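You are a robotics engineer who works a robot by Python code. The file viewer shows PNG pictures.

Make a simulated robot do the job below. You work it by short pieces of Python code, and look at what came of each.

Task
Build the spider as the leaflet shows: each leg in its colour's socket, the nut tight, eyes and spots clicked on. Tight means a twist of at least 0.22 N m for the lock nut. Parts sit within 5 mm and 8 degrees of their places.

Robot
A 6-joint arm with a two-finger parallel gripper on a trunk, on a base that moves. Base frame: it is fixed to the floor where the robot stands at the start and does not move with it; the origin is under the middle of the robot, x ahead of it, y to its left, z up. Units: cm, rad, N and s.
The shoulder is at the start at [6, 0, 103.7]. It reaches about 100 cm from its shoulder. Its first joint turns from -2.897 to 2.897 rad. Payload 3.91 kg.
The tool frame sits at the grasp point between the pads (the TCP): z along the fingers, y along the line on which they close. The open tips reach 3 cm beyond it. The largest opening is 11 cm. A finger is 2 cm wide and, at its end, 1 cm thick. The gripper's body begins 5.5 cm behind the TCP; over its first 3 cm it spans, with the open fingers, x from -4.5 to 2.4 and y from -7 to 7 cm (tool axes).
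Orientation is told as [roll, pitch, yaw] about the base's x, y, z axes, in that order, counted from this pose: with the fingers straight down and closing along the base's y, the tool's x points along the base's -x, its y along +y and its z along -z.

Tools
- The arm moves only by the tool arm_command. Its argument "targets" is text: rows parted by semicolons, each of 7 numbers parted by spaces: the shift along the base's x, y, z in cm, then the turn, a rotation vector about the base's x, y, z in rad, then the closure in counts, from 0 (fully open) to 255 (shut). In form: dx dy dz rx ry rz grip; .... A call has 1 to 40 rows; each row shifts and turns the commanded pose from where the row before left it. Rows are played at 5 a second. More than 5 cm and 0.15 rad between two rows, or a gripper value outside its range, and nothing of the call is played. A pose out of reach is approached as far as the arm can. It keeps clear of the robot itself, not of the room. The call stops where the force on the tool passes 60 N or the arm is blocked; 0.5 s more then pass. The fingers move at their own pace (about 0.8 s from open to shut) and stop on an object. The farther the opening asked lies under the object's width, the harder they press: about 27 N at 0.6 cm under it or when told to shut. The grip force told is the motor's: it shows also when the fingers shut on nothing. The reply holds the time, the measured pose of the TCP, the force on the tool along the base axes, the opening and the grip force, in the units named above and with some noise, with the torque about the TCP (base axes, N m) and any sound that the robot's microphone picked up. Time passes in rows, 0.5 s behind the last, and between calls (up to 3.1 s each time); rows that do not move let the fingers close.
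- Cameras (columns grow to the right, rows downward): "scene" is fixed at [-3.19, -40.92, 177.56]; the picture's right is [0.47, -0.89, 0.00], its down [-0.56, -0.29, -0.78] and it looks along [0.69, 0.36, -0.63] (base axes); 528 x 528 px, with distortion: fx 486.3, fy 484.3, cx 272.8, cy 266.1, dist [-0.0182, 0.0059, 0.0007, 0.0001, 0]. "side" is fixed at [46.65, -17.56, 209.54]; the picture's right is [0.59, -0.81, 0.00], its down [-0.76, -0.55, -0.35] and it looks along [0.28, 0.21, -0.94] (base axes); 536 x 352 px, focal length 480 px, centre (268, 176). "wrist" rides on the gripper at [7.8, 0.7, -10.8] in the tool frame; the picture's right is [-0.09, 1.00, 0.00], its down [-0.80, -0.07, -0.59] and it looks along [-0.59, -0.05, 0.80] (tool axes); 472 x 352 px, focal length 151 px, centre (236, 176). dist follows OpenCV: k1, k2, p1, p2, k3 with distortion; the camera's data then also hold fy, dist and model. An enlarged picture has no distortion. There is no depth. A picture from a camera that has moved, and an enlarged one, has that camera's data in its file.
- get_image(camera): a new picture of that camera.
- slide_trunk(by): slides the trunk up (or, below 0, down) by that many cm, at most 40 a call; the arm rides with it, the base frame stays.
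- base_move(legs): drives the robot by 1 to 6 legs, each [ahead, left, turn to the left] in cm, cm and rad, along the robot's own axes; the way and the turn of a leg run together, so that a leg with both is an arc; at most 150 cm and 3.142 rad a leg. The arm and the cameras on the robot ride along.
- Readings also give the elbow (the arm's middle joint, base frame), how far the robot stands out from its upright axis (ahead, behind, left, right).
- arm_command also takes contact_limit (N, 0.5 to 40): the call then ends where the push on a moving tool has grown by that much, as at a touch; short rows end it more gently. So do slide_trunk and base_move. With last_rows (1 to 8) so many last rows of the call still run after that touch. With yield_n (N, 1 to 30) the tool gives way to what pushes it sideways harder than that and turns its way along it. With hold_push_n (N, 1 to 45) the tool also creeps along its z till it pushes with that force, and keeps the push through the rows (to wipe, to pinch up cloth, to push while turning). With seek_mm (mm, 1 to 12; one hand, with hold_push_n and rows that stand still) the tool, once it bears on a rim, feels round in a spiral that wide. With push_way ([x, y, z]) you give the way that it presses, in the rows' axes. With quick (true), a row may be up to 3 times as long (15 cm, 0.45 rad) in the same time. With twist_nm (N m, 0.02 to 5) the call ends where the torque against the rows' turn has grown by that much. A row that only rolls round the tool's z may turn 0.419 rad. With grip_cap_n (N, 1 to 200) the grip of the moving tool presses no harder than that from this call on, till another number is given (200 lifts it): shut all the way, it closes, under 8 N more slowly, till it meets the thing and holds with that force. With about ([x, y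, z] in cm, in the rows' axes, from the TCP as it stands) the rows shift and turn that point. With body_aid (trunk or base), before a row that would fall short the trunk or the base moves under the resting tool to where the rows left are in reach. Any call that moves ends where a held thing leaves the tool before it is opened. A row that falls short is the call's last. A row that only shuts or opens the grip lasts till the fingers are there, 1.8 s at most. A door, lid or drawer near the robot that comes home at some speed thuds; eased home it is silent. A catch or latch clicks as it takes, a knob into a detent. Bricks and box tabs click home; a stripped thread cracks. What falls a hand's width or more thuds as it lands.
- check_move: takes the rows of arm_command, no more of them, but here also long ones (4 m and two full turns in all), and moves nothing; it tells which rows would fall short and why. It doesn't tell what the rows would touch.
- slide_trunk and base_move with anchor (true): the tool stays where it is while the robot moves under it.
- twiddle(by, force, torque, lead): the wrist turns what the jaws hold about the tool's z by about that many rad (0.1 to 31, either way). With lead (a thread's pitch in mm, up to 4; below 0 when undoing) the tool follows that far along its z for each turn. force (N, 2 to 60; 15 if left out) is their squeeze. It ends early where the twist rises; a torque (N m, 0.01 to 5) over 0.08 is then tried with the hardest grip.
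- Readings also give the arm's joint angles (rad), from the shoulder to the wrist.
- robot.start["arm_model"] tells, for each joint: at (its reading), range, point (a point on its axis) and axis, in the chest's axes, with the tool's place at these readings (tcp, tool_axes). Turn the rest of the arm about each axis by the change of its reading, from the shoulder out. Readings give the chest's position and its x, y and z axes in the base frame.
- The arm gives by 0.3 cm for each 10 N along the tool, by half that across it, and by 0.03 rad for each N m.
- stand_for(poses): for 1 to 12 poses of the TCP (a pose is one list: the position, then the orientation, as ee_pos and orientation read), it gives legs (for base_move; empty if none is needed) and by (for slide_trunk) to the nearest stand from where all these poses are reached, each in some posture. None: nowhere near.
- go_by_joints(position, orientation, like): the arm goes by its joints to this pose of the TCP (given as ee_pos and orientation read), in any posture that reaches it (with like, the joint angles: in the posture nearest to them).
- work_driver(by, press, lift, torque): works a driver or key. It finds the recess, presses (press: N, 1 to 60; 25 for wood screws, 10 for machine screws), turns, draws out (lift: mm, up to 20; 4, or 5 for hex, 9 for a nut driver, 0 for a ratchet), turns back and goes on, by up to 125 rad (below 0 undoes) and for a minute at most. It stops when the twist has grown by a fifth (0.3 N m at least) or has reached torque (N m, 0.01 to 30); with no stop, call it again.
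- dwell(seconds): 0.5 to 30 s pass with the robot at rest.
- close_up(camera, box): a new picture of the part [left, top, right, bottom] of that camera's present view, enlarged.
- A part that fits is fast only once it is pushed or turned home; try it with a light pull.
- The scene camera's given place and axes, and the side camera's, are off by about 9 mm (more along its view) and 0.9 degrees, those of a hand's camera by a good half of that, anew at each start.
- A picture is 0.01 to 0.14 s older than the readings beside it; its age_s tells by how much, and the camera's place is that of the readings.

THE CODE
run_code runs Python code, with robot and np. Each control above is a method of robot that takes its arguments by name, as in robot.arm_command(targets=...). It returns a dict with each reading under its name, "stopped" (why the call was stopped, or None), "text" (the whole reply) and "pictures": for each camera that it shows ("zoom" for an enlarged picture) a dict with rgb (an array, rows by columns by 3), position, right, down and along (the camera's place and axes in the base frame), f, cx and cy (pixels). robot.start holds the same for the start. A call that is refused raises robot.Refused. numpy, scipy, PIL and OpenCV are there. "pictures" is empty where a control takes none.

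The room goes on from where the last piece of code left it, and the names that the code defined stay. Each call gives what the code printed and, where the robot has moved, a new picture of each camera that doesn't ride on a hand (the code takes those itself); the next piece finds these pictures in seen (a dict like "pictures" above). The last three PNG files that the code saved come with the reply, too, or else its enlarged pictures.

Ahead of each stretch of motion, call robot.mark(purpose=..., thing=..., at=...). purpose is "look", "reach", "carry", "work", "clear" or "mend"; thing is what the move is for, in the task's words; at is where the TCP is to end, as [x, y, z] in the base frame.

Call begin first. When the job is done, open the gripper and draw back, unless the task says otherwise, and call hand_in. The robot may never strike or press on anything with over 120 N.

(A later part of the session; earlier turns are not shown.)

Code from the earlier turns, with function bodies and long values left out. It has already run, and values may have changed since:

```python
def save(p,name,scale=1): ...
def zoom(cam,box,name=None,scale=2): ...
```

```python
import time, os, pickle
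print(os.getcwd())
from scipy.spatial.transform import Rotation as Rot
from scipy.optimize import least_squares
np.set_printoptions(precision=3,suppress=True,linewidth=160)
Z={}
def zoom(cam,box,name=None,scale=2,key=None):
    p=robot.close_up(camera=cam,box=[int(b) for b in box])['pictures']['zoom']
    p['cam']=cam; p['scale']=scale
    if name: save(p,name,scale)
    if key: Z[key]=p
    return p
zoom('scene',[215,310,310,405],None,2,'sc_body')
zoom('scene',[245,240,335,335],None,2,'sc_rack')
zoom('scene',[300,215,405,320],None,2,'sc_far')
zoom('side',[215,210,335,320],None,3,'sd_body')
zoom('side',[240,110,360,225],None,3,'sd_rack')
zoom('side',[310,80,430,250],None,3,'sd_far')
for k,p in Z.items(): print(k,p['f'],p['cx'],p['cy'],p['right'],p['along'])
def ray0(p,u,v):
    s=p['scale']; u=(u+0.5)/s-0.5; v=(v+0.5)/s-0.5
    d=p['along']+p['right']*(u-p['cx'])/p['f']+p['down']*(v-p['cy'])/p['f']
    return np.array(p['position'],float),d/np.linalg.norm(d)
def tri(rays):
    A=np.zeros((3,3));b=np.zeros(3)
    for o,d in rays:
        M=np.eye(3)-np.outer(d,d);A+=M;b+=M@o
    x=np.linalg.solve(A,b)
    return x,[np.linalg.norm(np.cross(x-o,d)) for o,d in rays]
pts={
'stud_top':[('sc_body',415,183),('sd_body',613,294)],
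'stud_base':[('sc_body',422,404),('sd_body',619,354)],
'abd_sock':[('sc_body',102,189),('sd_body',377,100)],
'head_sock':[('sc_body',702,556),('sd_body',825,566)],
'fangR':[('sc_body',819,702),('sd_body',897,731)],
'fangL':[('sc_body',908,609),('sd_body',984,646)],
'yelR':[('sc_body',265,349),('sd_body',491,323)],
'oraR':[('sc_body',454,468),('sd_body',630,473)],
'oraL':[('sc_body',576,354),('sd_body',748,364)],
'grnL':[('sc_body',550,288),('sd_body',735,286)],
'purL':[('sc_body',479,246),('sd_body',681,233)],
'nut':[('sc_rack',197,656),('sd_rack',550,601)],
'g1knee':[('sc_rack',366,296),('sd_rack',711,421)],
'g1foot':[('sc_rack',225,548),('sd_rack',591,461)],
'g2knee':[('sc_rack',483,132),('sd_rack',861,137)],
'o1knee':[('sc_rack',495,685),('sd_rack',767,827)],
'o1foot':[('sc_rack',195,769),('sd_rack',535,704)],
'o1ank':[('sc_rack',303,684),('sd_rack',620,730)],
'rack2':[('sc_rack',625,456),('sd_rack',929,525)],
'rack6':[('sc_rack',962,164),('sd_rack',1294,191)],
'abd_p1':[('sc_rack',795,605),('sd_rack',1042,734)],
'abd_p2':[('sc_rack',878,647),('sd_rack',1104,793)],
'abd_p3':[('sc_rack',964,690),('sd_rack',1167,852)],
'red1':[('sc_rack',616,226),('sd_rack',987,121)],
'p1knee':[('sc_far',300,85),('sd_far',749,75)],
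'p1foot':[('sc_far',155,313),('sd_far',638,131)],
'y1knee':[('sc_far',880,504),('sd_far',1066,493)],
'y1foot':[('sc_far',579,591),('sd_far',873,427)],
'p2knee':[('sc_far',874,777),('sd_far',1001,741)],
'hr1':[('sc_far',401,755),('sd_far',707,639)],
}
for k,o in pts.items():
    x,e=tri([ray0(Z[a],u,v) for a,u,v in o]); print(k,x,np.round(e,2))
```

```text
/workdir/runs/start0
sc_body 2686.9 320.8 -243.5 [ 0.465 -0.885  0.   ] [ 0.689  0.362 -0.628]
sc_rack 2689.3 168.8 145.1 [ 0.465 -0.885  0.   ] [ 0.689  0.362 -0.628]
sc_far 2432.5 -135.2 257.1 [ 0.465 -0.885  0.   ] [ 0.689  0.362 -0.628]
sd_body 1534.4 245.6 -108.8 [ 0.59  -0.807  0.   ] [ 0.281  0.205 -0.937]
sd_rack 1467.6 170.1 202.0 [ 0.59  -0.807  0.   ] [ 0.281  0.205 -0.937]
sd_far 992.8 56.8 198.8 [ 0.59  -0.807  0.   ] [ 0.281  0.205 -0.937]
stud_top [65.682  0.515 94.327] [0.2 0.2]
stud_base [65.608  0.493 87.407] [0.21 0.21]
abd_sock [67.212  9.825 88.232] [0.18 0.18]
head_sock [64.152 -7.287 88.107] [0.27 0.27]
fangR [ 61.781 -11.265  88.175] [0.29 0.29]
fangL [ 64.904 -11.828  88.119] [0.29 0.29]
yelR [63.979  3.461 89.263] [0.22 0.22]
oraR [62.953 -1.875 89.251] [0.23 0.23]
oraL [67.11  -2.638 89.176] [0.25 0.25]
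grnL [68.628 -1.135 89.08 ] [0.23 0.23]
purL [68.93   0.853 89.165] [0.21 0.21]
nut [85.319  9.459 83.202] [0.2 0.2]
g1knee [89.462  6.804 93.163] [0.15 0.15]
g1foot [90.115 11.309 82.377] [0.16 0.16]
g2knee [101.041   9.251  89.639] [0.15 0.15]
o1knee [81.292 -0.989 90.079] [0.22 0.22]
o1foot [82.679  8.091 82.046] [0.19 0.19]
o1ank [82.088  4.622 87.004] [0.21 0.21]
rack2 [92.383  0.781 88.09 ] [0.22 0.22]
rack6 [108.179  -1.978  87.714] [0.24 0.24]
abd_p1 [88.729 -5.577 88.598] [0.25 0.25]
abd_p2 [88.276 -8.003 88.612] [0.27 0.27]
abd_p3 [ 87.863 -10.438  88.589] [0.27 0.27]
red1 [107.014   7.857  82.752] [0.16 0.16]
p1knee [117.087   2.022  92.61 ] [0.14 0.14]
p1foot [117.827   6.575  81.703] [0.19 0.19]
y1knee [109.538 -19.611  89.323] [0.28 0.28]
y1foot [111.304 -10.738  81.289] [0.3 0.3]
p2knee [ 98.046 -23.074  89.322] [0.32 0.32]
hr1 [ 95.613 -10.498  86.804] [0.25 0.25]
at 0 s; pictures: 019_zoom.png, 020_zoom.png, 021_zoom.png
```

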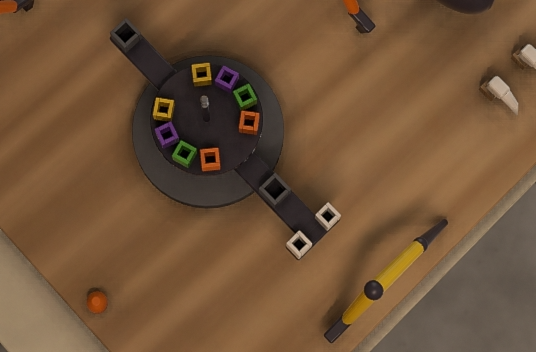

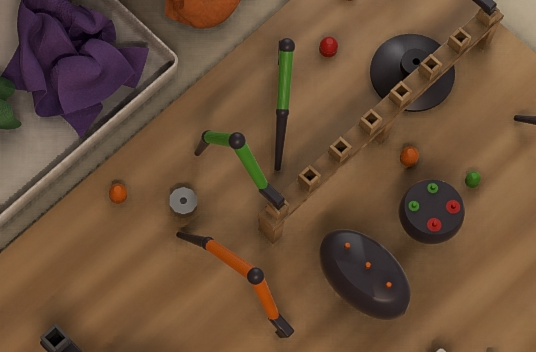

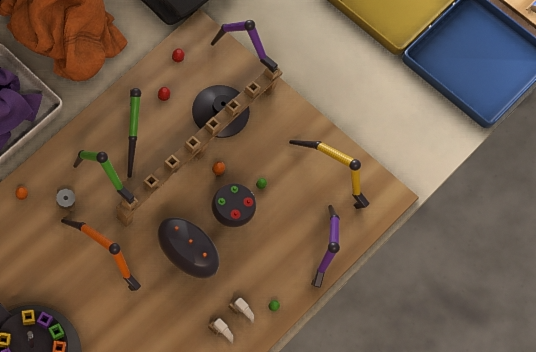

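```python
r=robot.get_image(camera='wrist'); p=r['pictures']['wrist']; print({k:v for k,v in p.items() if k!='rgb'}); save(p,'a.png',2)
zoom('scene',[295,305,405,415],'b.png',2,'sc_fang')
zoom('scene',[135,295,223,383],'c.png',2,'sc_o2')
```

```text
{'position': array([  8.39, -43.03, 124.29]), 'right': array([0.088, 0.996, 0.001]), 'down': array([ 0.8  , -0.071,  0.595]), 'along': array([ 0.593, -0.052, -0.803]), 'f': 150.8, 'cx': 236.0, 'cy': 176.0, 'age_s': 0.029}
at 0 s; pictures: a.png, b.png, c.png
```

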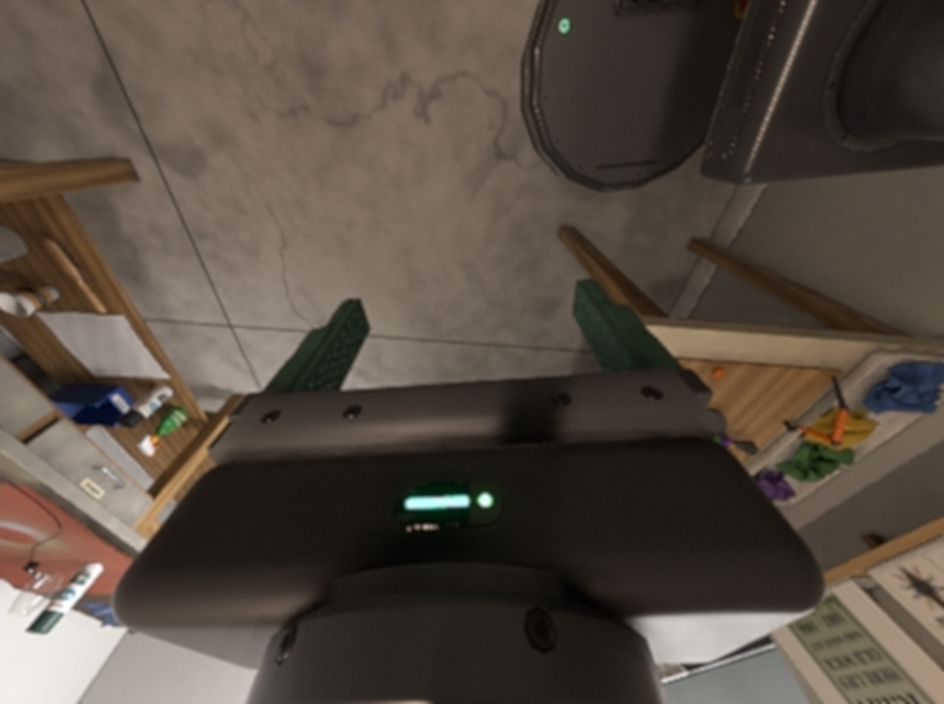

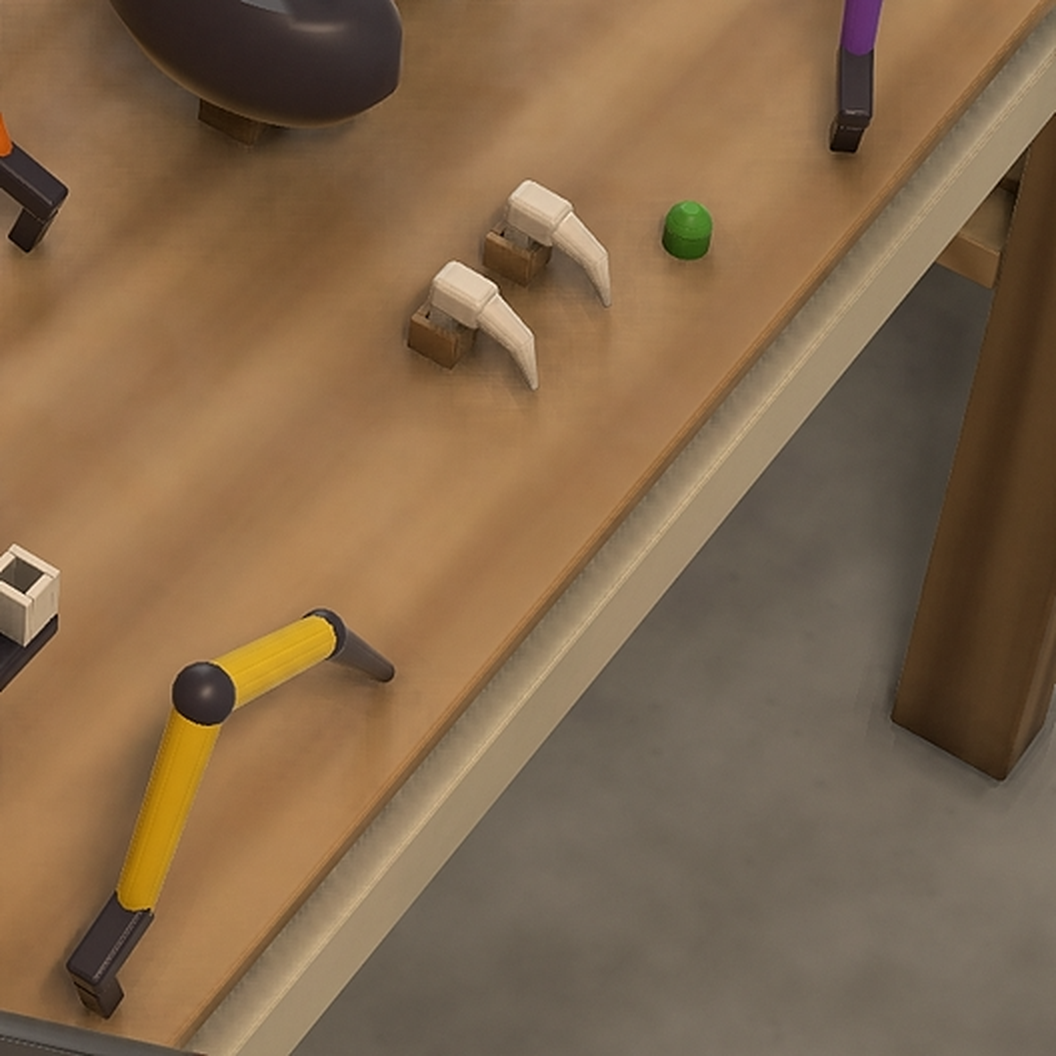

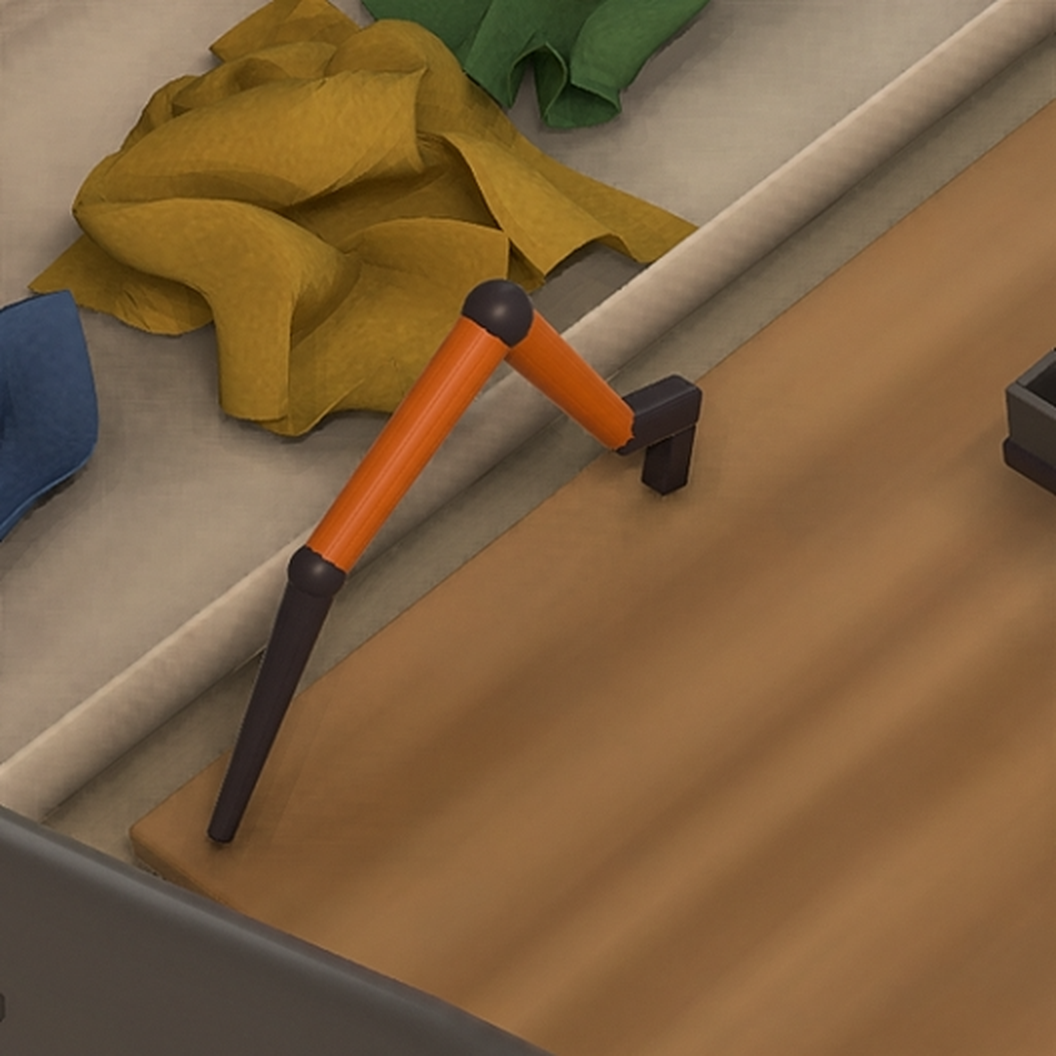

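```python
zoom('side',[140,195,230,255],'a.png',2,'sd_o2')
zoom('side',[325,180,415,255],'b.png',2,'sd_fang')
zoom('scene',[60,180,528,528],'c.png',2,'sc_all')
```

```text
at 0 s; pictures: a.png, b.png, c.png
```

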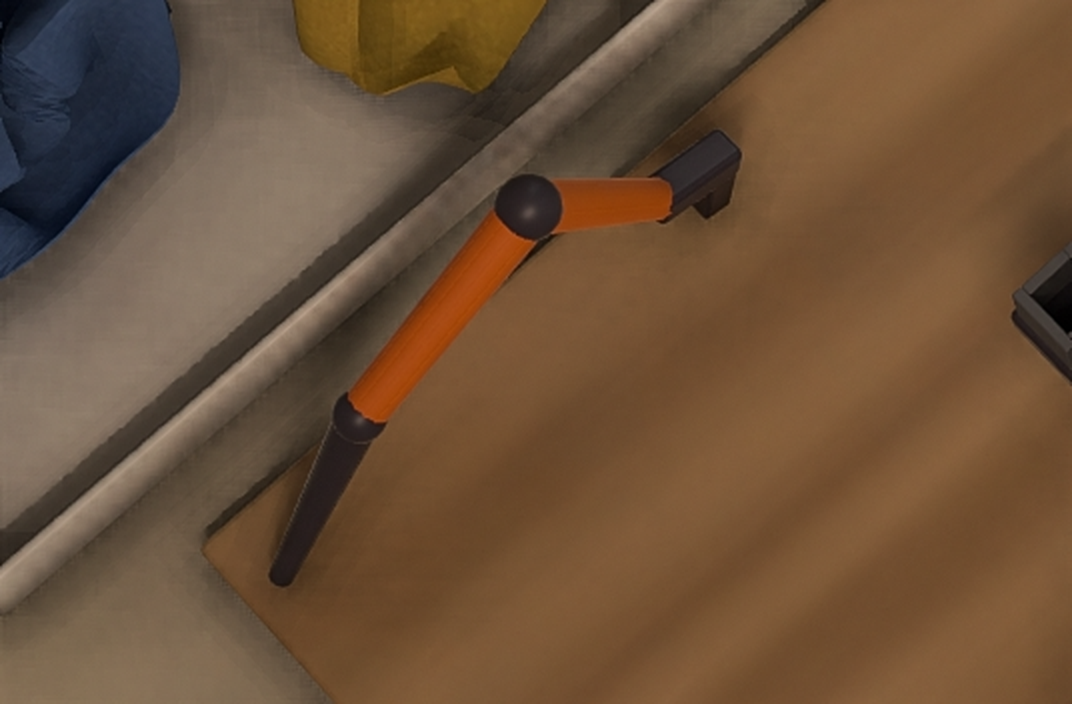

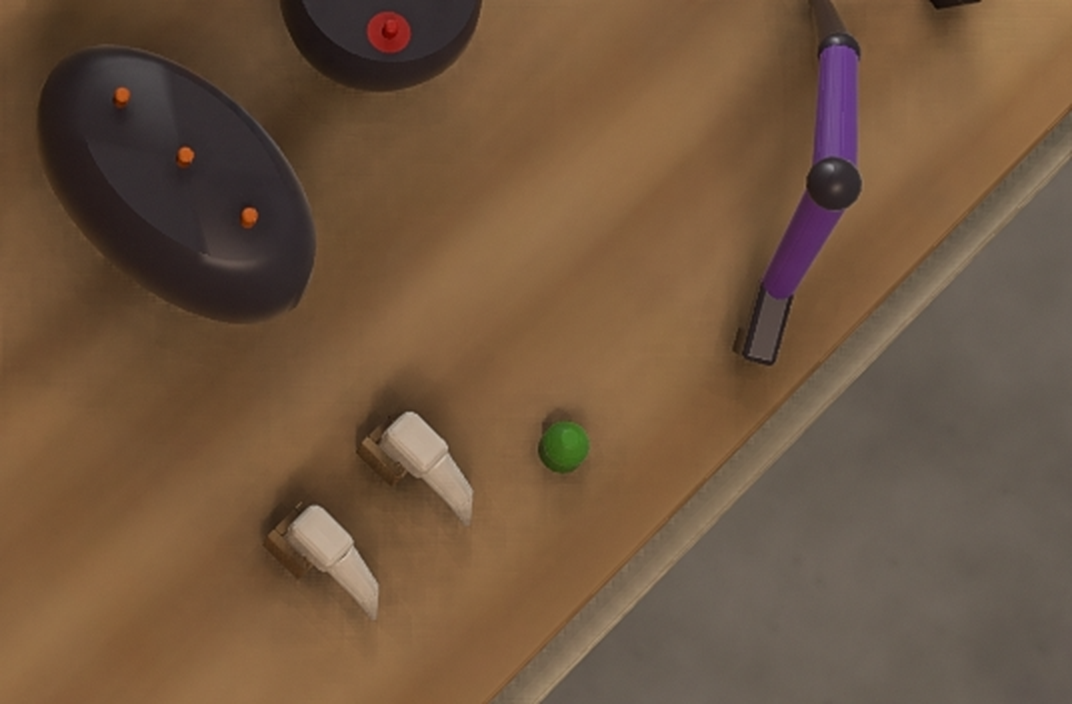

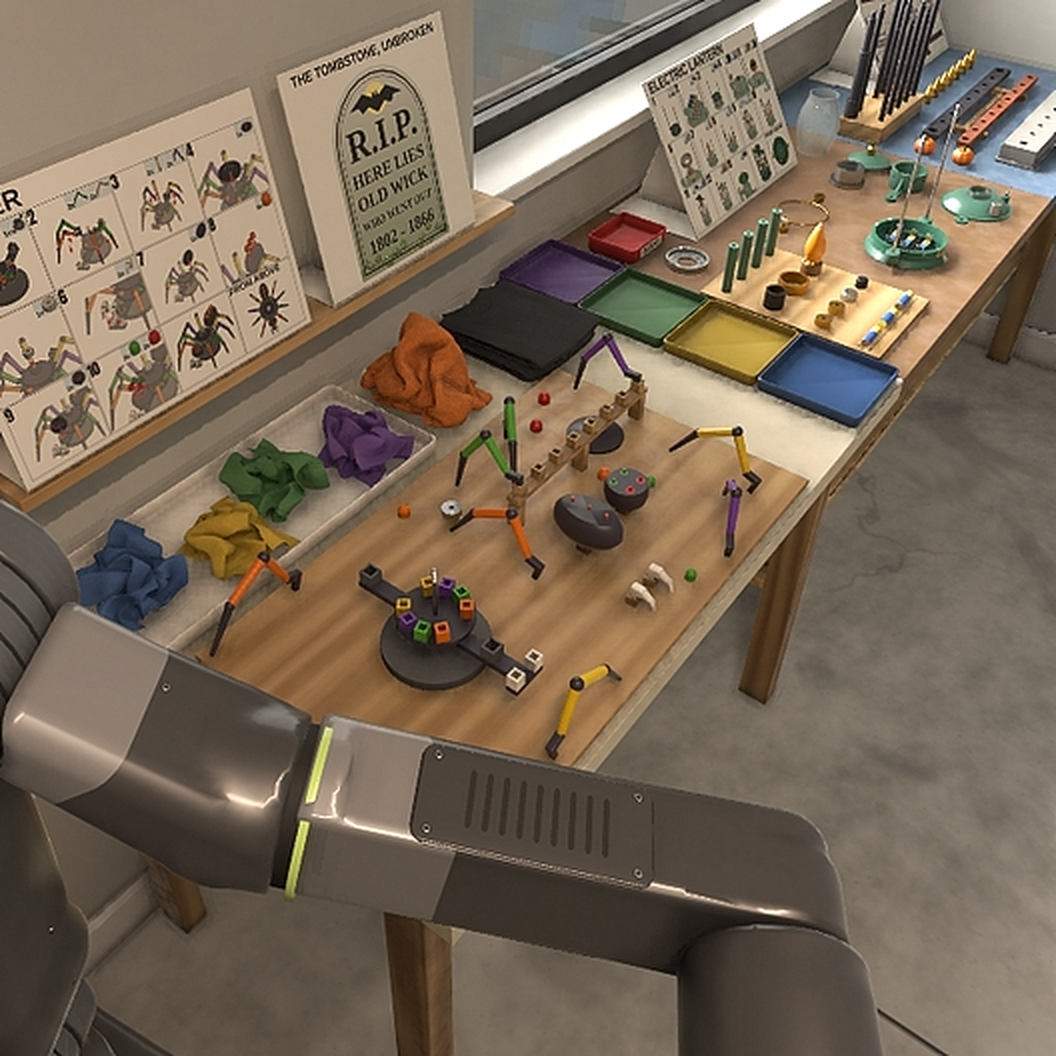

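```python
r=robot.get_image(camera='wrist'); pw=r['pictures']['wrist']; pw['scale']=2; pw['cam']='wrist'
def onz(p,u,v,z):
    o,d=ray0(p,u,v); return o+d*(z-o[2])/d[2]
for nm,u,v,z in [('shelf leg',133,170,0),('shelf leg2',243,398,0),('shelf edge',205,418,15),('tab leg near',565,232,0),('tab leg wall',692,243,0),('tab corner',642,322,80),('base',605,188,20),('base',522,90,20)]:
    print(nm,onz(pw,u,v,z))
for nm,k,u,v,z in [('far leg','sc_fang',1003,778,0),('board far corner','sd_far',1256,593,81),('edge','sd_far',860,1050,80),('edge','sd_far',1608,285,79.5),('edge2','sd_body',1120,1056,81),('short edge','sd_body',0,1030,81),('board short edge','sd_body',0,686,82),('board corner','sd_o2',204,546,82.5)]:
    print(nm,onz(Z[k],u,v,z))
zoom('wrist',[0,60,160,330],'a.png',2.5)
zoom('wrist',[140,120,370,230],'b.png',2.5,'w0')
```

```text
shelf leg [   9.463 -163.681    0.   ]
shelf leg2 [ 121.026 -185.817   -0.   ]
shelf edge [ 120.026 -197.009   15.   ]
tab leg near [44.227 -9.361  0.   ]
tab leg wall [53.061 42.196  0.   ]
tab corner [ 37.19  -16.599  80.   ]
base [26.426 -3.784 20.   ]
base [  1.355 -29.352  20.   ]
far leg [142.099 -28.425   0.   ]
board far corner [114.851 -29.611  81.   ]
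edge [ 86.223 -26.103  80.   ]
edge [139.767 -35.762  79.5  ]
edge2 [ 59.357 -20.961  81.   ]
short edge [42.172  3.703 81.   ]
board short edge [49.209  9.277 82.   ]
board corner [51.919 23.374 82.5  ]
at 0 s; pictures: a.png, b.png
```

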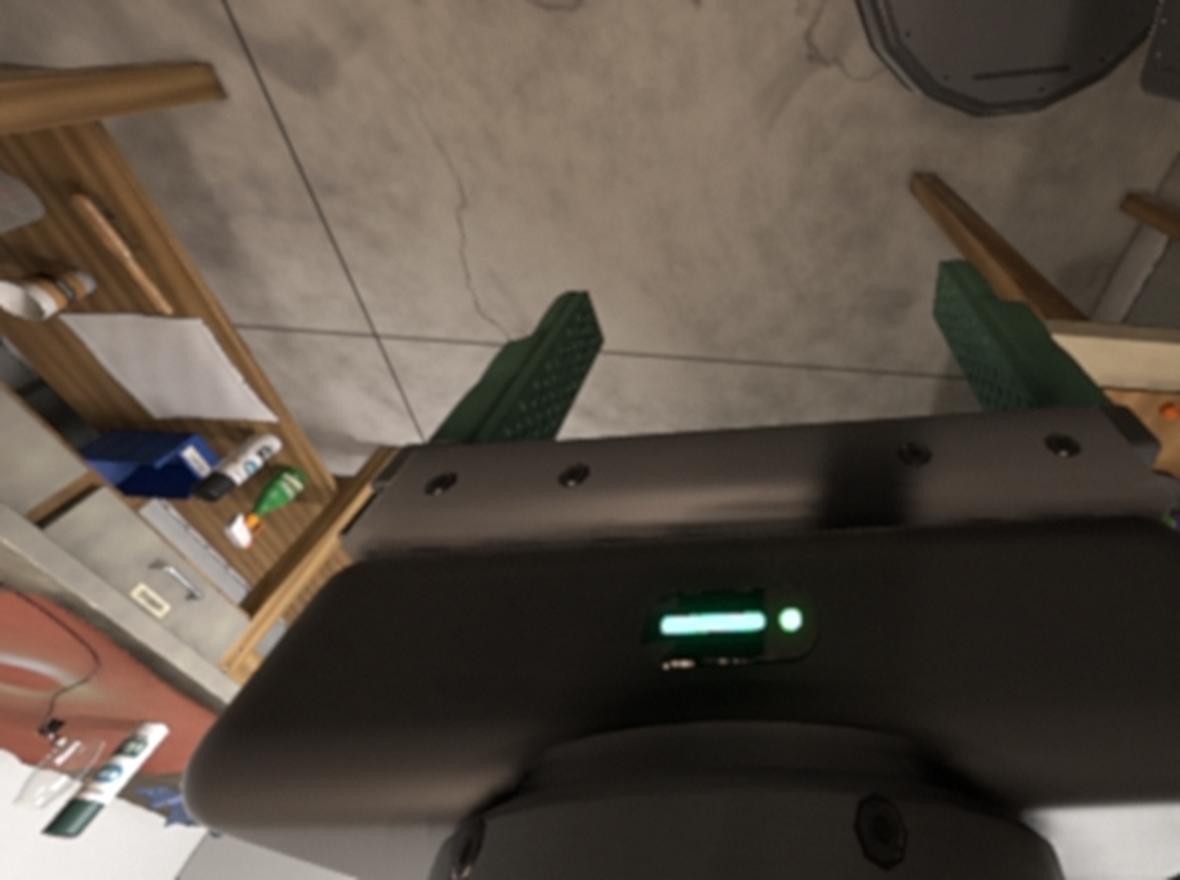

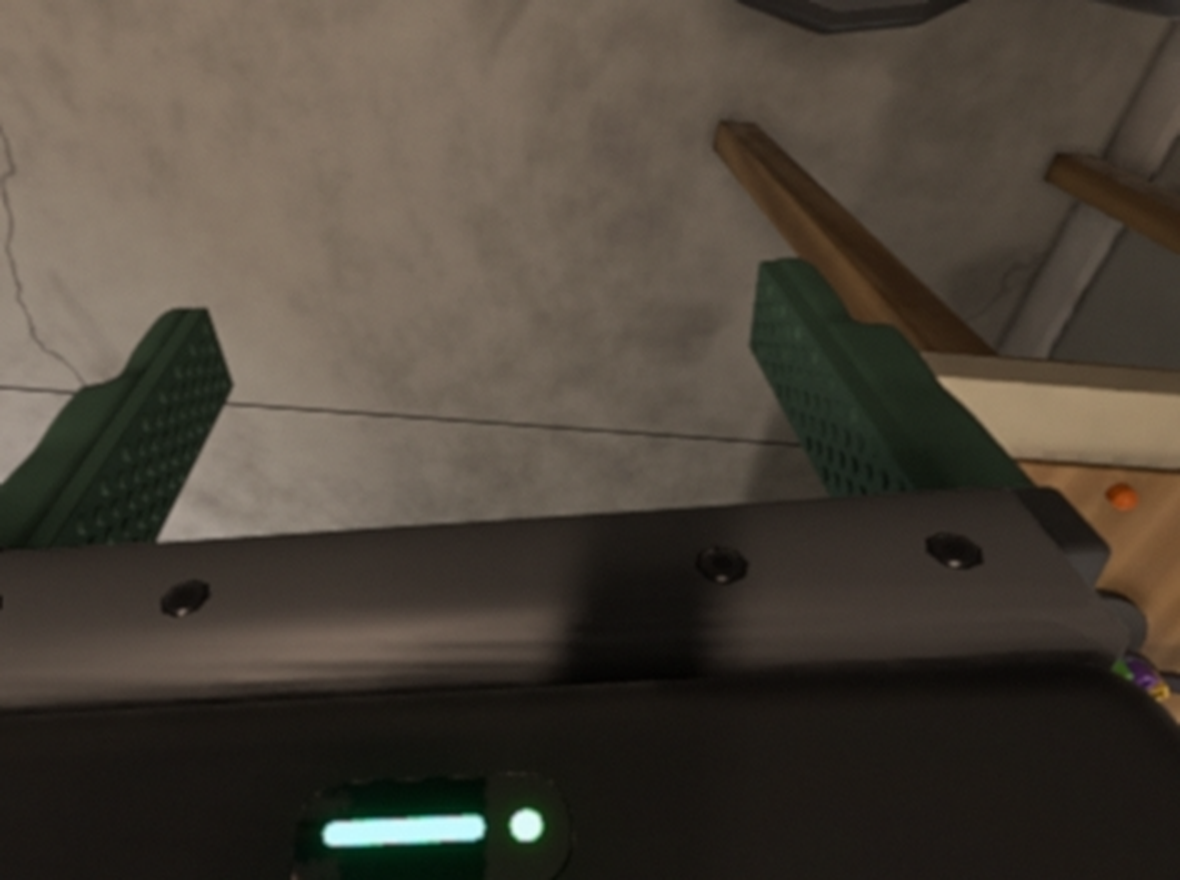

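```python
import io, contextlib
for i in range(4):
    r=robot.get_image(camera='wrist'); p=r['pictures']['wrist']; print(p['position'],p['along'],p['right'],p['age_s'],[k for k in r if k not in('pictures',)], r['text'][:200])
R0=np.diag([-1.,1,-1])
def Rtool(ori): return Rot.from_euler('xyz',ori).as_matrix()@R0
def ori_of(R): return Rot.from_matrix(R@R0.T).as_euler('xyz')
def Rleg(ang,tilt=0):
    # tool -x points along ang (outwards along the leg); tilt lifts the foot side
    return Rot.from_euler('z',ang).as_matrix()@Rot.from_euler('y',-tilt).as_matrix()@R0
poses=[]
for (x,y,z,a,t) in [(88.7,3,91.5,80,0),(116.5,-2,91.5,80,0),(80.7,-3.5,87,81,23),(63,20,87,172,23),(103,10.5,87,220,23),(109,-22,87,79,23),(96,-24,87,32,23),(60,-19,87,-10,23),(62,-3,92,221,0),(68,-4,92,-61,0),(107,8,85,80,0),(50,-4,85,80,0)]:
    poses.append([x,y,z]+list(ori_of(Rleg(np.radians(a),np.radians(t)))))
r=robot.stand_for(poses=poses); print(r['text'])
```

```text
[  8.39 -43.03 124.29] [ 0.593 -0.052 -0.803] [0.088 0.996 0.001] 0.029 ['stopped', 'text', 'taken'] taken
[  8.39 -43.03 124.29] [ 0.593 -0.052 -0.803] [0.088 0.996 0.001] 0.029 ['stopped', 'text', 'taken'] taken
[  8.39 -43.03 124.29] [ 0.593 -0.052 -0.803] [0.088 0.996 0.001] 0.029 ['stopped', 'text', 'taken'] taken
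[  8.39 -43.03 124.29] [ 0.593 -0.052 -0.803] [0.088 0.996 0.001] 0.029 ['stopped', 'text', 'taken'] taken
legs: [[67.5, -37.5, 0.0]]
by: -20.0
at 0 s; pictures: scene, side
```

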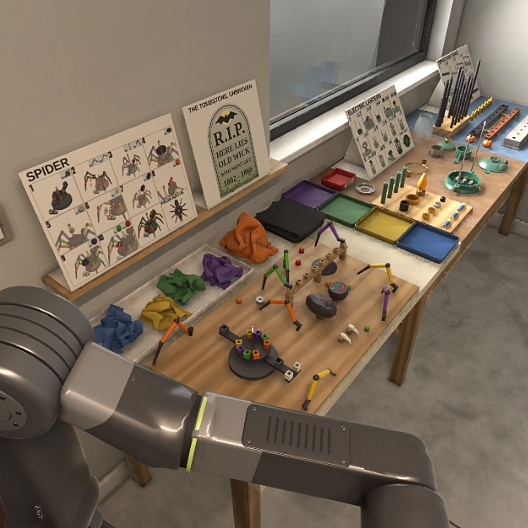

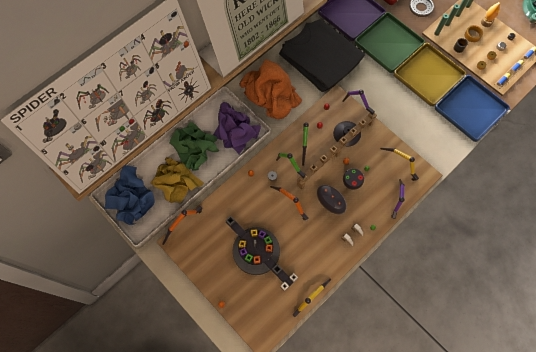

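```python
lib=r'''
import numpy as np, cv2, copy
from PIL import Image
from scipy.spatial.transform import Rotation as Rot
from scipy.optimize import least_squares
from scipy.ndimage import map_coordinates, gaussian_filter
A=lambda *a: np.array(a,float)
def unit(v): v=np.asarray(v,float); return v/np.linalg.norm(v,axis=-1,keepdims=True)
def Rz(a): c,s=np.cos(a),np.sin(a); return np.array([[c,-s,0],[s,c,0],[0,0,1.]])
def Ry(a): c,s=np.cos(a),np.sin(a); return np.array([[c,0,s],[0,1,0],[-s,0,c]])
def Rx(a): c,s=np.cos(a),np.sin(a); return np.array([[1,0,0],[0,c,-s],[0,s,c]])
def RV(v): return Rot.from_rotvec(v).as_matrix()
def ortho(M): u,s,v=np.linalg.svd(M); return u@v
def camof(p,P):
    if 'Rg' not in p: p['Rg']=ortho(np.array([p['right'],p['down'],p['along']],float).T)
    c=P['cam_'+p['cam']]; Rg=p['Rg']; o=np.array(p['position'],float)+Rg@c[:3]; R=Rg@RV(c[3:6])
    k='d_'+str(p.get('st'))
    if p['cam']=='wrist' and k in P:
        d=P[k]; o=o+d[:3]; R=RV(d[3:6])@R
    return o,R
def proj(p,cam,X):
    o,R=cam; q=(np.asarray(X,float)-o)@R
    return np.stack([q[...,0]/q[...,2]*p['f']+p['cx']-.5,q[...,1]/q[...,2]*p['f']+p['cy']-.5],-1)
def ray(p,P,u,v,s=None):
    s=s or p.get('scale',1); o,R=camof(p,P)
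    return o,unit(R@A(((u+.5)/s-p['cx'])/p['f'],((v+.5)/s-p['cy'])/p['f'],1))
def basis(a):
    e=np.cross(a,A(0,0,1)) if abs(a[2])<.9 else np.cross(a,A(0,1,0)); e=unit(e); return e,np.cross(a,e)
def seg(a,b,n,m=.15):
    t=np.linspace(m,1-m,n)[:,None]; return a+(b-a)*t, np.repeat(unit(b-a)[None],n,0)
def samples(pr,o):
    k=pr[0]; out=[]
    if k=='sph':
        c,r=pr[1:3]; D=np.linalg.norm(o-c); a=(o-c)/D; e,g=basis(a); t=np.linspace(0,2*np.pi,24,endpoint=False)[:,None]
        out.append((c+a*r*r/D+r*np.sqrt(1-(r/D)**2)*(e*np.cos(t)+g*np.sin(t)),-e*np.sin(t)+g*np.cos(t)))
    elif k=='cone':
        a,b,ra,rb=pr[1:5]; n=pr[5] if len(pr)>5 else 8; ax=unit(b-a); L=np.linalg.norm(b-a); w=o-a; h=w@ax; w=w-h*ax; D=np.linalg.norm(w); w=w/D; s=np.cross(ax,w)
        cs=np.clip((ra+(rb-ra)*h/L)/D,-.99,.99); sn=np.sqrt(1-cs*cs)
        if n>0:
            for sg in(1,-1): d=w*cs+s*sn*sg; out.append(seg(a+d*ra,b+d*rb,n))
    elif k=='circ':
        c,ax,r=pr[1:4]; n=pr[4] if len(pr)>4 else 32; e,g=basis(ax); t=np.linspace(0,2*np.pi,n,endpoint=False)[:,None]
        out.append((c+r*(e*np.cos(t)+g*np.sin(t)),-e*np.sin(t)+g*np.cos(t)))
    elif k=='line': out.append(seg(pr[1],pr[2],pr[3] if len(pr)>3 else 6))
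    elif k=='box':
        c,R,h,bv=pr[1:5]; n=pr[5] if len(pr)>5 else 5; ol=(o-c)@R; hi=h-bv
        if n>0:
          for i in range(3):
            j,l=(i+1)%3,(i+2)%3
            for sj in(1,-1):
                for sl in(1,-1):
                    a=np.zeros(3); a[j]=sj*hi[j]; a[l]=sl*hi[l]; v=ol-a; v[i]=0; ax=np.eye(3)[i]; nn=unit(np.cross(ax,v))
                    if nn[j]*sj+nn[l]*sl<0: nn=-nn
                    a=a+nn*bv; out.append(seg(c+R@(a-ax*h[i]),c+R@(a+ax*h[i]),n,.2))
    elif k=='tube':
        c,R,ho,hi,H=pr[1:6]; cs=[A(1,1,0),A(-1,1,0),A(-1,-1,0),A(1,-1,0)]
        for h in(ho,hi):
            for i in range(4): out.append(seg(c+R@cs[i]*h,c+R@cs[(i+1)%4]*h,5,.2))
        for i in range(4): q=c+R@cs[i]*(ho-.015); out.append(seg(q,q-R[:,2]*H,5,.15))
    if not out: return np.zeros((0,3)),np.zeros((0,3))
    return np.concatenate([x[0] for x in out]),np.concatenate([x[1] for x in out])
def sdf(pr,X):
    k=pr[0]
    if k=='sph': return np.linalg.norm(X-pr[1],axis=-1)-pr[2]
    if k=='cone':
        a,b,ra,rb=pr[1:5]; L=np.linalg.norm(b-a); ax=(b-a)/L; h=(X-a)@ax; rr=np.linalg.norm(X-a-h[...,None]*ax,axis=-1)
        return np.maximum((rr-(ra+(rb-ra)*np.clip(h/L,0,1)))*L/np.hypot(L,rb-ra),np.maximum(-h,h-L))
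    if k=='box':
        q=np.abs((X-pr[1])@pr[2])-(pr[3]-pr[4]); return np.linalg.norm(np.maximum(q,0),axis=-1)+np.minimum(q.max(-1),0)-pr[4]
    if k=='tube':
        c,R,ho,hi,H=pr[1:6]; q=(X-c)@R; m=np.abs(q[...,:2]).max(-1); return np.maximum(np.maximum(m-ho,hi-m),np.maximum(q[...,2],-H-q[...,2]))
    return np.full(X.shape[:-1],1e3)
def visible(prs,X,o):
    d=unit(o-X); t=np.full(len(X),.05); vis=np.ones(len(X),bool); act=np.arange(len(X)); D=np.minimum(np.linalg.norm(o-X,axis=1)-1,40)
    prs=[p for p in prs if p[0] in('sph','cone','box','tube')]
    if not prs: return vis
    for it in range(70):
        if len(act)==0: break
        Q=X[act]+d[act]*t[act,None]; s=np.min([sdf(p,Q) for p in prs],0)
        vis[act[s<-.025]]=False; t[act]+=np.maximum(s,.05); act=act[(s>=-.025)&(t[act]<D[act])]
    return vis
def allsamp(prs,o):
    S=[samples(p,o) for p in prs]; return np.concatenate([s[0] for s in S]),np.concatenate([s[1] for s in S])
def prep(p):
    if 'g' not in p:
        im=p['rgb'].astype(float); im=np.sqrt(im+4)*16
        p['g']=[gaussian_filter(im[...,c],.8) for c in range(3)]
        r,g,b=[p['rgb'][...,c].astype(float) for c in range(3)]
    return p['g']
def measure(p,P,prs,occ,wcm,thr=2.0):
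    cam=camof(p,P); X,T=allsamp(prs,cam[0]); uv=proj(p,cam,X); H,W=p['rgb'].shape[:2]; dep=(X-cam[0])@cam[1][:,2]
    ok=(dep>1)&(uv[:,0]>4)&(uv[:,0]<W-5)&(uv[:,1]>4)&(uv[:,1]<H-5); idx=np.where(ok)[0]
    if len(idx): idx=idx[visible(list(prs)+list(occ),X[idx],cam[0])]
    if len(idx)==0: return None
    uv=uv[idx]; t=unit(proj(p,cam,X[idx]+T[idx]*.01)-uv); n=np.stack([-t[:,1],t[:,0]],1)
    w=max(2.,wcm*p['f']/np.median(dep[idx])); s=np.arange(-np.ceil(w)-1,np.ceil(w)+1.01,.5); G=prep(p); gr=0
    for g in G:
        pr=0
        for a in(-2,-1,0,1,2):
            q=uv[:,None]+n[:,None]*s[None,:,None]+t[:,None]*a; pr=pr+map_coordinates(g,[q[...,1],q[...,0]],order=1,mode='nearest')/5
        gr=gr+np.gradient(pr,.5,axis=1)**2
    gr=np.sqrt(gr); pk=np.zeros_like(gr,bool); pk[:,1:-1]=(gr[:,1:-1]>=gr[:,:-2])&(gr[:,1:-1]>=gr[:,2:])
    sc=gr*pk*np.exp(-.5*(s/(w*.8))**2); j=np.clip(sc.argmax(1),1,len(s)-2); ii=np.arange(len(j))
    a,b,c=gr[ii,j-1],gr[ii,j],gr[ii,j+1]; off=s[j]+.5*np.clip(.5*(a-c)/(a-2*b+c-1e-9),-1,1); good=(b>thr)&(sc.max(1)>0)
    if good.sum()==0: return None
    return dict(idx=idx[good],m=(uv+n*off[:,None])[good],n=n[good],w=np.minimum(b[good]/8,1)**.5,off=off[good],k=np.median(dep[idx])/p['f'],nv=len(idx))
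def fit(P,free,obs,ws=(.3,.15,.08,.08),prior=None,extra=None,verbose=True,sig=1.0,nfev=8):
    # free: list of name or (name,[idx]); obs: list of (picture, model(P)->prims, occ(P)->prims or None)
    fr=[(f,list(range(np.size(P[f])))) if isinstance(f,str) else (f[0],list(f[1])) for f in free]
    def setx(x):
        i=0
        for k,ix in fr: v=np.array(P[k],float); v[ix]=x[i:i+len(ix)]; P[k]=v; i+=len(ix)
    x=np.concatenate([np.array(P[k],float)[ix] for k,ix in fr]); keyof=[k for k,ix in fr for _ in ix]
    class Tr(dict):
        def __getitem__(s,k): s.used.add(k); return dict.__getitem__(s,k)
    def one(i,PP):
        p,mod,occ=obs[i]; m=M[i]; cam=camof(p,PP); X,_=allsamp(mod(PP),cam[0])
        r=((proj(p,cam,X[m['idx']])-m['m'])*m['n']).sum(1)/sig
        return np.sign(r)*np.sqrt(np.log1p(r*r))*m['w']
    def oth():
        o=[np.zeros(1)]
        if prior:
            for k,(mu,sd) in prior.items(): o.append((P[k]-mu)/np.array(sd,float))
        if extra: o.append(extra(P))
        return np.concatenate(o)
    for w in ws:
        M=[measure(p,P,mod(P),occ(P) if occ else [],w) for p,mod,occ in obs]; act=[i for i,m in enumerate(M) if m]; dep={}
        for i in act: T=Tr(P); T.used=set(); one(i,T); dep[i]=T.used
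        def f(x): setx(x); return np.concatenate([one(i,P) for i in act]+[oth()])
        def jac(x):
            setx(x); base=[one(i,P) for i in act]+[oth()]; st=np.cumsum([0]+[len(b) for b in base]); J=np.zeros((st[-1],len(x)))
            for j in range(len(x)):
                y=x.copy(); y[j]+=1e-5; setx(y)
                for a,i in enumerate(act):
                    if keyof[j] in dep[i]: J[st[a]:st[a+1],j]=(one(i,P)-base[a])/1e-5
                J[st[-2]:,j]=(oth()-base[-1])/1e-5
            setx(x); return J
        s=least_squares(f,x,jac,x_scale='jac',max_nfev=nfev); x=s.x; setx(x)
    rep=[]
    for p,mod,occ in obs:
        m=measure(p,P,mod(P),occ(P) if occ else [],ws[-1])
        rep.append('-' if not m else '%s:%d/%d %.2fpx'%(p['cam'][:2],(np.abs(m['off'])<1.5).sum(),m['nv'],np.median(np.abs(m['off']))))
    if verbose: print(' | '.join(rep))
    try: sd=np.sqrt(np.diag(np.linalg.pinv(s.jac.T@s.jac)))
    except Exception: sd=None
    return sd
def draw(p,P,prs,occ=(),s=2,pts=()):
    im=cv2.resize(np.ascontiguousarray(p['rgb']),None,fx=s,fy=s,interpolation=cv2.INTER_CUBIC); cam=camof(p,P)
    if len(prs):
        X,T=allsamp(prs,cam[0]); v=visible(list(prs)+list(occ),X,cam[0])&(((X-cam[0])@cam[1][:,2])>1)
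        for q in (proj(p,cam,X[v])+.5)*s-.5:
            if np.abs(q).max()<5000: cv2.circle(im,(int(round(q[0])),int(round(q[1]))),1,(0,255,255),-1)
    for X in pts:
        q=(proj(p,cam,X)+.5)*s-.5; cv2.drawMarker(im,(int(round(q[0])),int(round(q[1]))),(255,0,255),cv2.MARKER_CROSS,10,1)
    return im
def show(ims,name='a.png',cols=None):
    if isinstance(ims,np.ndarray): ims=[ims]
    cols=cols or len(ims); rows=[]
    for i in range(0,len(ims),cols):
        r=ims[i:i+cols]; H=max(x.shape[0] for x in r); rows.append(np.concatenate([np.pad(x,((0,H-x.shape[0]),(0,0),(0,0))) for x in r],1))
    W=max(r.shape[1] for r in rows); Image.fromarray(np.concatenate([np.pad(r,((0,0),(0,W-r.shape[1]),(0,0))) for r in rows],0)).save(name)
'''
open('lib.py','w').write(lib); exec(lib)
P={'cam_scene':np.zeros(6),'cam_side':np.zeros(6),'cam_wrist':np.zeros(6)}
# point picks -> relative calibration (with prior) and level board
def res(x):
    P['cam_scene']=x[:6];P['cam_side']=x[6:12]; r=[x[:3]/.55,x[3:6]/.009,x[6:9]/.55,x[9:12]/.009]; X={}
    for k,o in pts.items():
        rs=[ray(Z[a],P,u,v) for a,u,v in o]; X[k],e=tri(rs); n=unit(np.cross(rs[0][1],rs[1][1])); r.append([(rs[0][0]-rs[1][0])@n/.04])
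    for a,b in [('abd_sock','head_sock'),('rack2','rack6'),('g1knee','p1knee'),('o1knee','y1knee'),('o1knee','p2knee'),('o1knee','g2knee'),('abd_p1','abd_p3'),('fangL','abd_sock')]: r.append([(X[a][2]-X[b][2])/.05])
    res.X=X
    return np.concatenate(r)
s=least_squares(res,np.zeros(12)); print(s.x, np.round(s.fun[12:],1)); res(s.x)
for k,v in res.X.items(): print(k,v,end='; ')
```

```text
[ 0.016 -0.328 -0.393  0.003  0.003 -0.008 -0.001  0.08   0.506  0.004  0.001  0.003] [ 0.1 -0.9  0.3 -0.1 -0.2 -0.2  0.7 -0.2  0.9  0.  -0.1  0.4 -0.6 -0.9 -0.2  0.1 -0.6  0.4  0.4  1.1  0.1  0.4  0.  -1.2 -0.6  1.  -1.   1.5 -0.1 -0.7  0.8
  0.1 -1.9 -1.5  3.   2.3 -0.4  0.6]
stud_top [66.077  0.356 94.917]; stud_base [66.053  0.33  87.965]; abd_sock [67.659  9.643 88.742]; head_sock [64.59  -7.425 88.702]; fangR [ 62.237 -11.384  88.745]; fangL [ 65.32  -11.957  88.773]; yelR [64.439  3.307 89.761]; oraR [63.412 -2.016 89.773]; oraL [67.516 -2.801 89.805]; grnL [69.019 -1.31  89.733]; purL [69.322  0.671 89.807]; nut [85.547  9.147 84.118]; g1knee [89.507  6.471 94.226]; g1foot [90.277 10.958 83.38 ]; g2knee [100.9     8.831  90.917]; o1knee [81.479 -1.236 91.032]; o1foot [82.954  7.8   82.914]; o1ank [82.313  4.346 87.91 ]; rack2 [92.389  0.464 89.271]; rack6 [107.815  -2.355  89.268]; abd_p1 [88.77  -5.837 89.763]; abd_p2 [88.314 -8.245 89.79 ]; abd_p3 [ 87.898 -10.663  89.782]; red1 [106.807   7.412  84.171]; p1knee [116.432   1.538  94.322]; p1foot [117.333   6.05   83.393]; y1knee [108.975 -19.828  91.105]; y1foot [110.85  -11.071  83.036]; p2knee [ 97.761 -23.231  90.883]; hr1 [ 95.48  -10.773  88.193];
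at 0 s; pictures: none, as the robot has not moved
```

```python
ez=A(0,0,1)
def zoomat(cam,X,mag=6,key=None,st=None):
    W,H={'scene':(528,528),'side':(536,352),'wrist':(472,352)}[cam]
    if cam=='scene': base=dict(robot.start['pictures']['scene'])
    elif cam=='side': base=dict(robot.start['pictures']['side'])
    else: base=robot.get_image(camera='wrist')['pictures']['wrist']
    base=dict(base); base['cam']=cam; base.pop('Rg',None)
    u,v=proj(base,camof(base,P),X)+.5; w,h=W/mag/2,H/mag/2
    u=np.clip(u,w,W-w); v=np.clip(v,h,H-h)
    p=robot.close_up(camera=cam,box=[int(round(u-w)),int(round(v-h)),int(round(u+w)),int(round(v+h))])['pictures']['zoom']
    p['cam']=cam; p['scale']=2; p['st']=st
    if key: Z[key]=p
    return p
def pose(v): return A(*v[:3]), Rz(v[3])@Ry(v[4])@Rx(v[5])
P['body']=A(66.05,.33,87.96,np.radians(-100.2),0,0)
P['bd']=A(3.46,np.radians(35),np.radians(35),1.82,.72,.42,6.95,.3)   # radius, first angle, step, top, outer, inner, stud h, stud r
P['bd2']=A(7.9,9.45,12.15,1.57,.78,.92,.6,4.6,6.2,-4.3)  # head x, abd x, fang x, fang y, top, outer, inner, deck r, base r, base z
SOCK={'oL':(1,0),'gL':(1,1),'pL':(1,2),'yL':(1,3),'oR':(-1,0),'gR':(-1,1),'pR':(-1,2),'yR':(-1,3)}
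def sock(P,k):
    c,R=pose(P['body']); b=P['bd']; e=P['bd2']
    if k in SOCK:
        s,i=SOCK[k]; a=s*(b[1]+i*b[2]); return c+R@A(b[0]*np.cos(a),b[0]*np.sin(a),b[3]),R@Rz(a)
    return c+R@{'head':A(e[0],0,e[4]),'abd':A(-e[1],0,e[4]),'fL':A(e[2],e[3],e[4]),'fR':A(e[2],-e[3],e[4])}[k],R
def m_body(P,ks=None,stud=True):
    c,R=pose(P['body']); b=P['bd']; e=P['bd2']; o=[]
    for k in (ks or list(SOCK)+['fL','fR','head','abd']):
        q,Q=sock(P,k)
        o.append(('tube',q,Q,e[5],e[6],1.6) if k in('head','abd') else ('tube',q,Q,b[4],b[5],1.75 if k in SOCK else 1.6))
    if stud: o.append(('cone',c,c+R[:,2]*b[6],b[7],b[7],12))
    return o
def o_body(P):
    c,R=pose(P['body']); return [('cone',c-R[:,2]*.8,c,P['bd2'][7],P['bd2'][7],0)]
for k in ['oR','oL','gL','pL','yR']:
    print(k,sock(P,k)[0])
b1=zoomat('scene',A(65.5,-1,89),6,'b_sc'); b2=zoomat('side',A(66,0,89),6,'b_sd'); b3=zoomat('side',A(64,-9,89),6,'b_sd2'); b4=zoomat('side',A(67,6,89),6,'b_sd3')
obs=[(p,m_body,o_body) for p in (b1,b2,b3,b4)]
fit(P,[('body',range(4)),'bd',('bd2',range(7))],obs,ws=(.25,.15,.1,.08,.08))
print(P['body'],P['bd'],np.degrees(P['bd'][1:3]),P['bd2'])
show(draw(b1,P,m_body(P),o_body(P)),'a.png'); show(draw(b2,P,m_body(P),o_body(P)),'b.png')
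```

```text
oR [63.595 -2.108 89.78 ]
oL [67.501 -2.811 89.78 ]
gL [69.04 -1.41 89.78]
pL [69.498  0.62  89.78 ]
yR [64.33   3.332 89.78 ]
sc:627/645 0.21px | si:538/557 0.19px | si:383/398 0.16px | si:443/457 0.13px
[       66.            0.297 -20336527.782        -1.75          0.            0.   ] [ 3.433e+00  6.641e-01  6.107e-01  2.034e+07  7.175e-01  4.209e-01 -1.211e+09 -4.172e+07] [38.05  34.988] [       7.831        9.584       12.143        1.567 20336616.42         0.903        0.618        4.6          6.2         -4.3  ]
at 0 s; pictures: a.png, b.png
```

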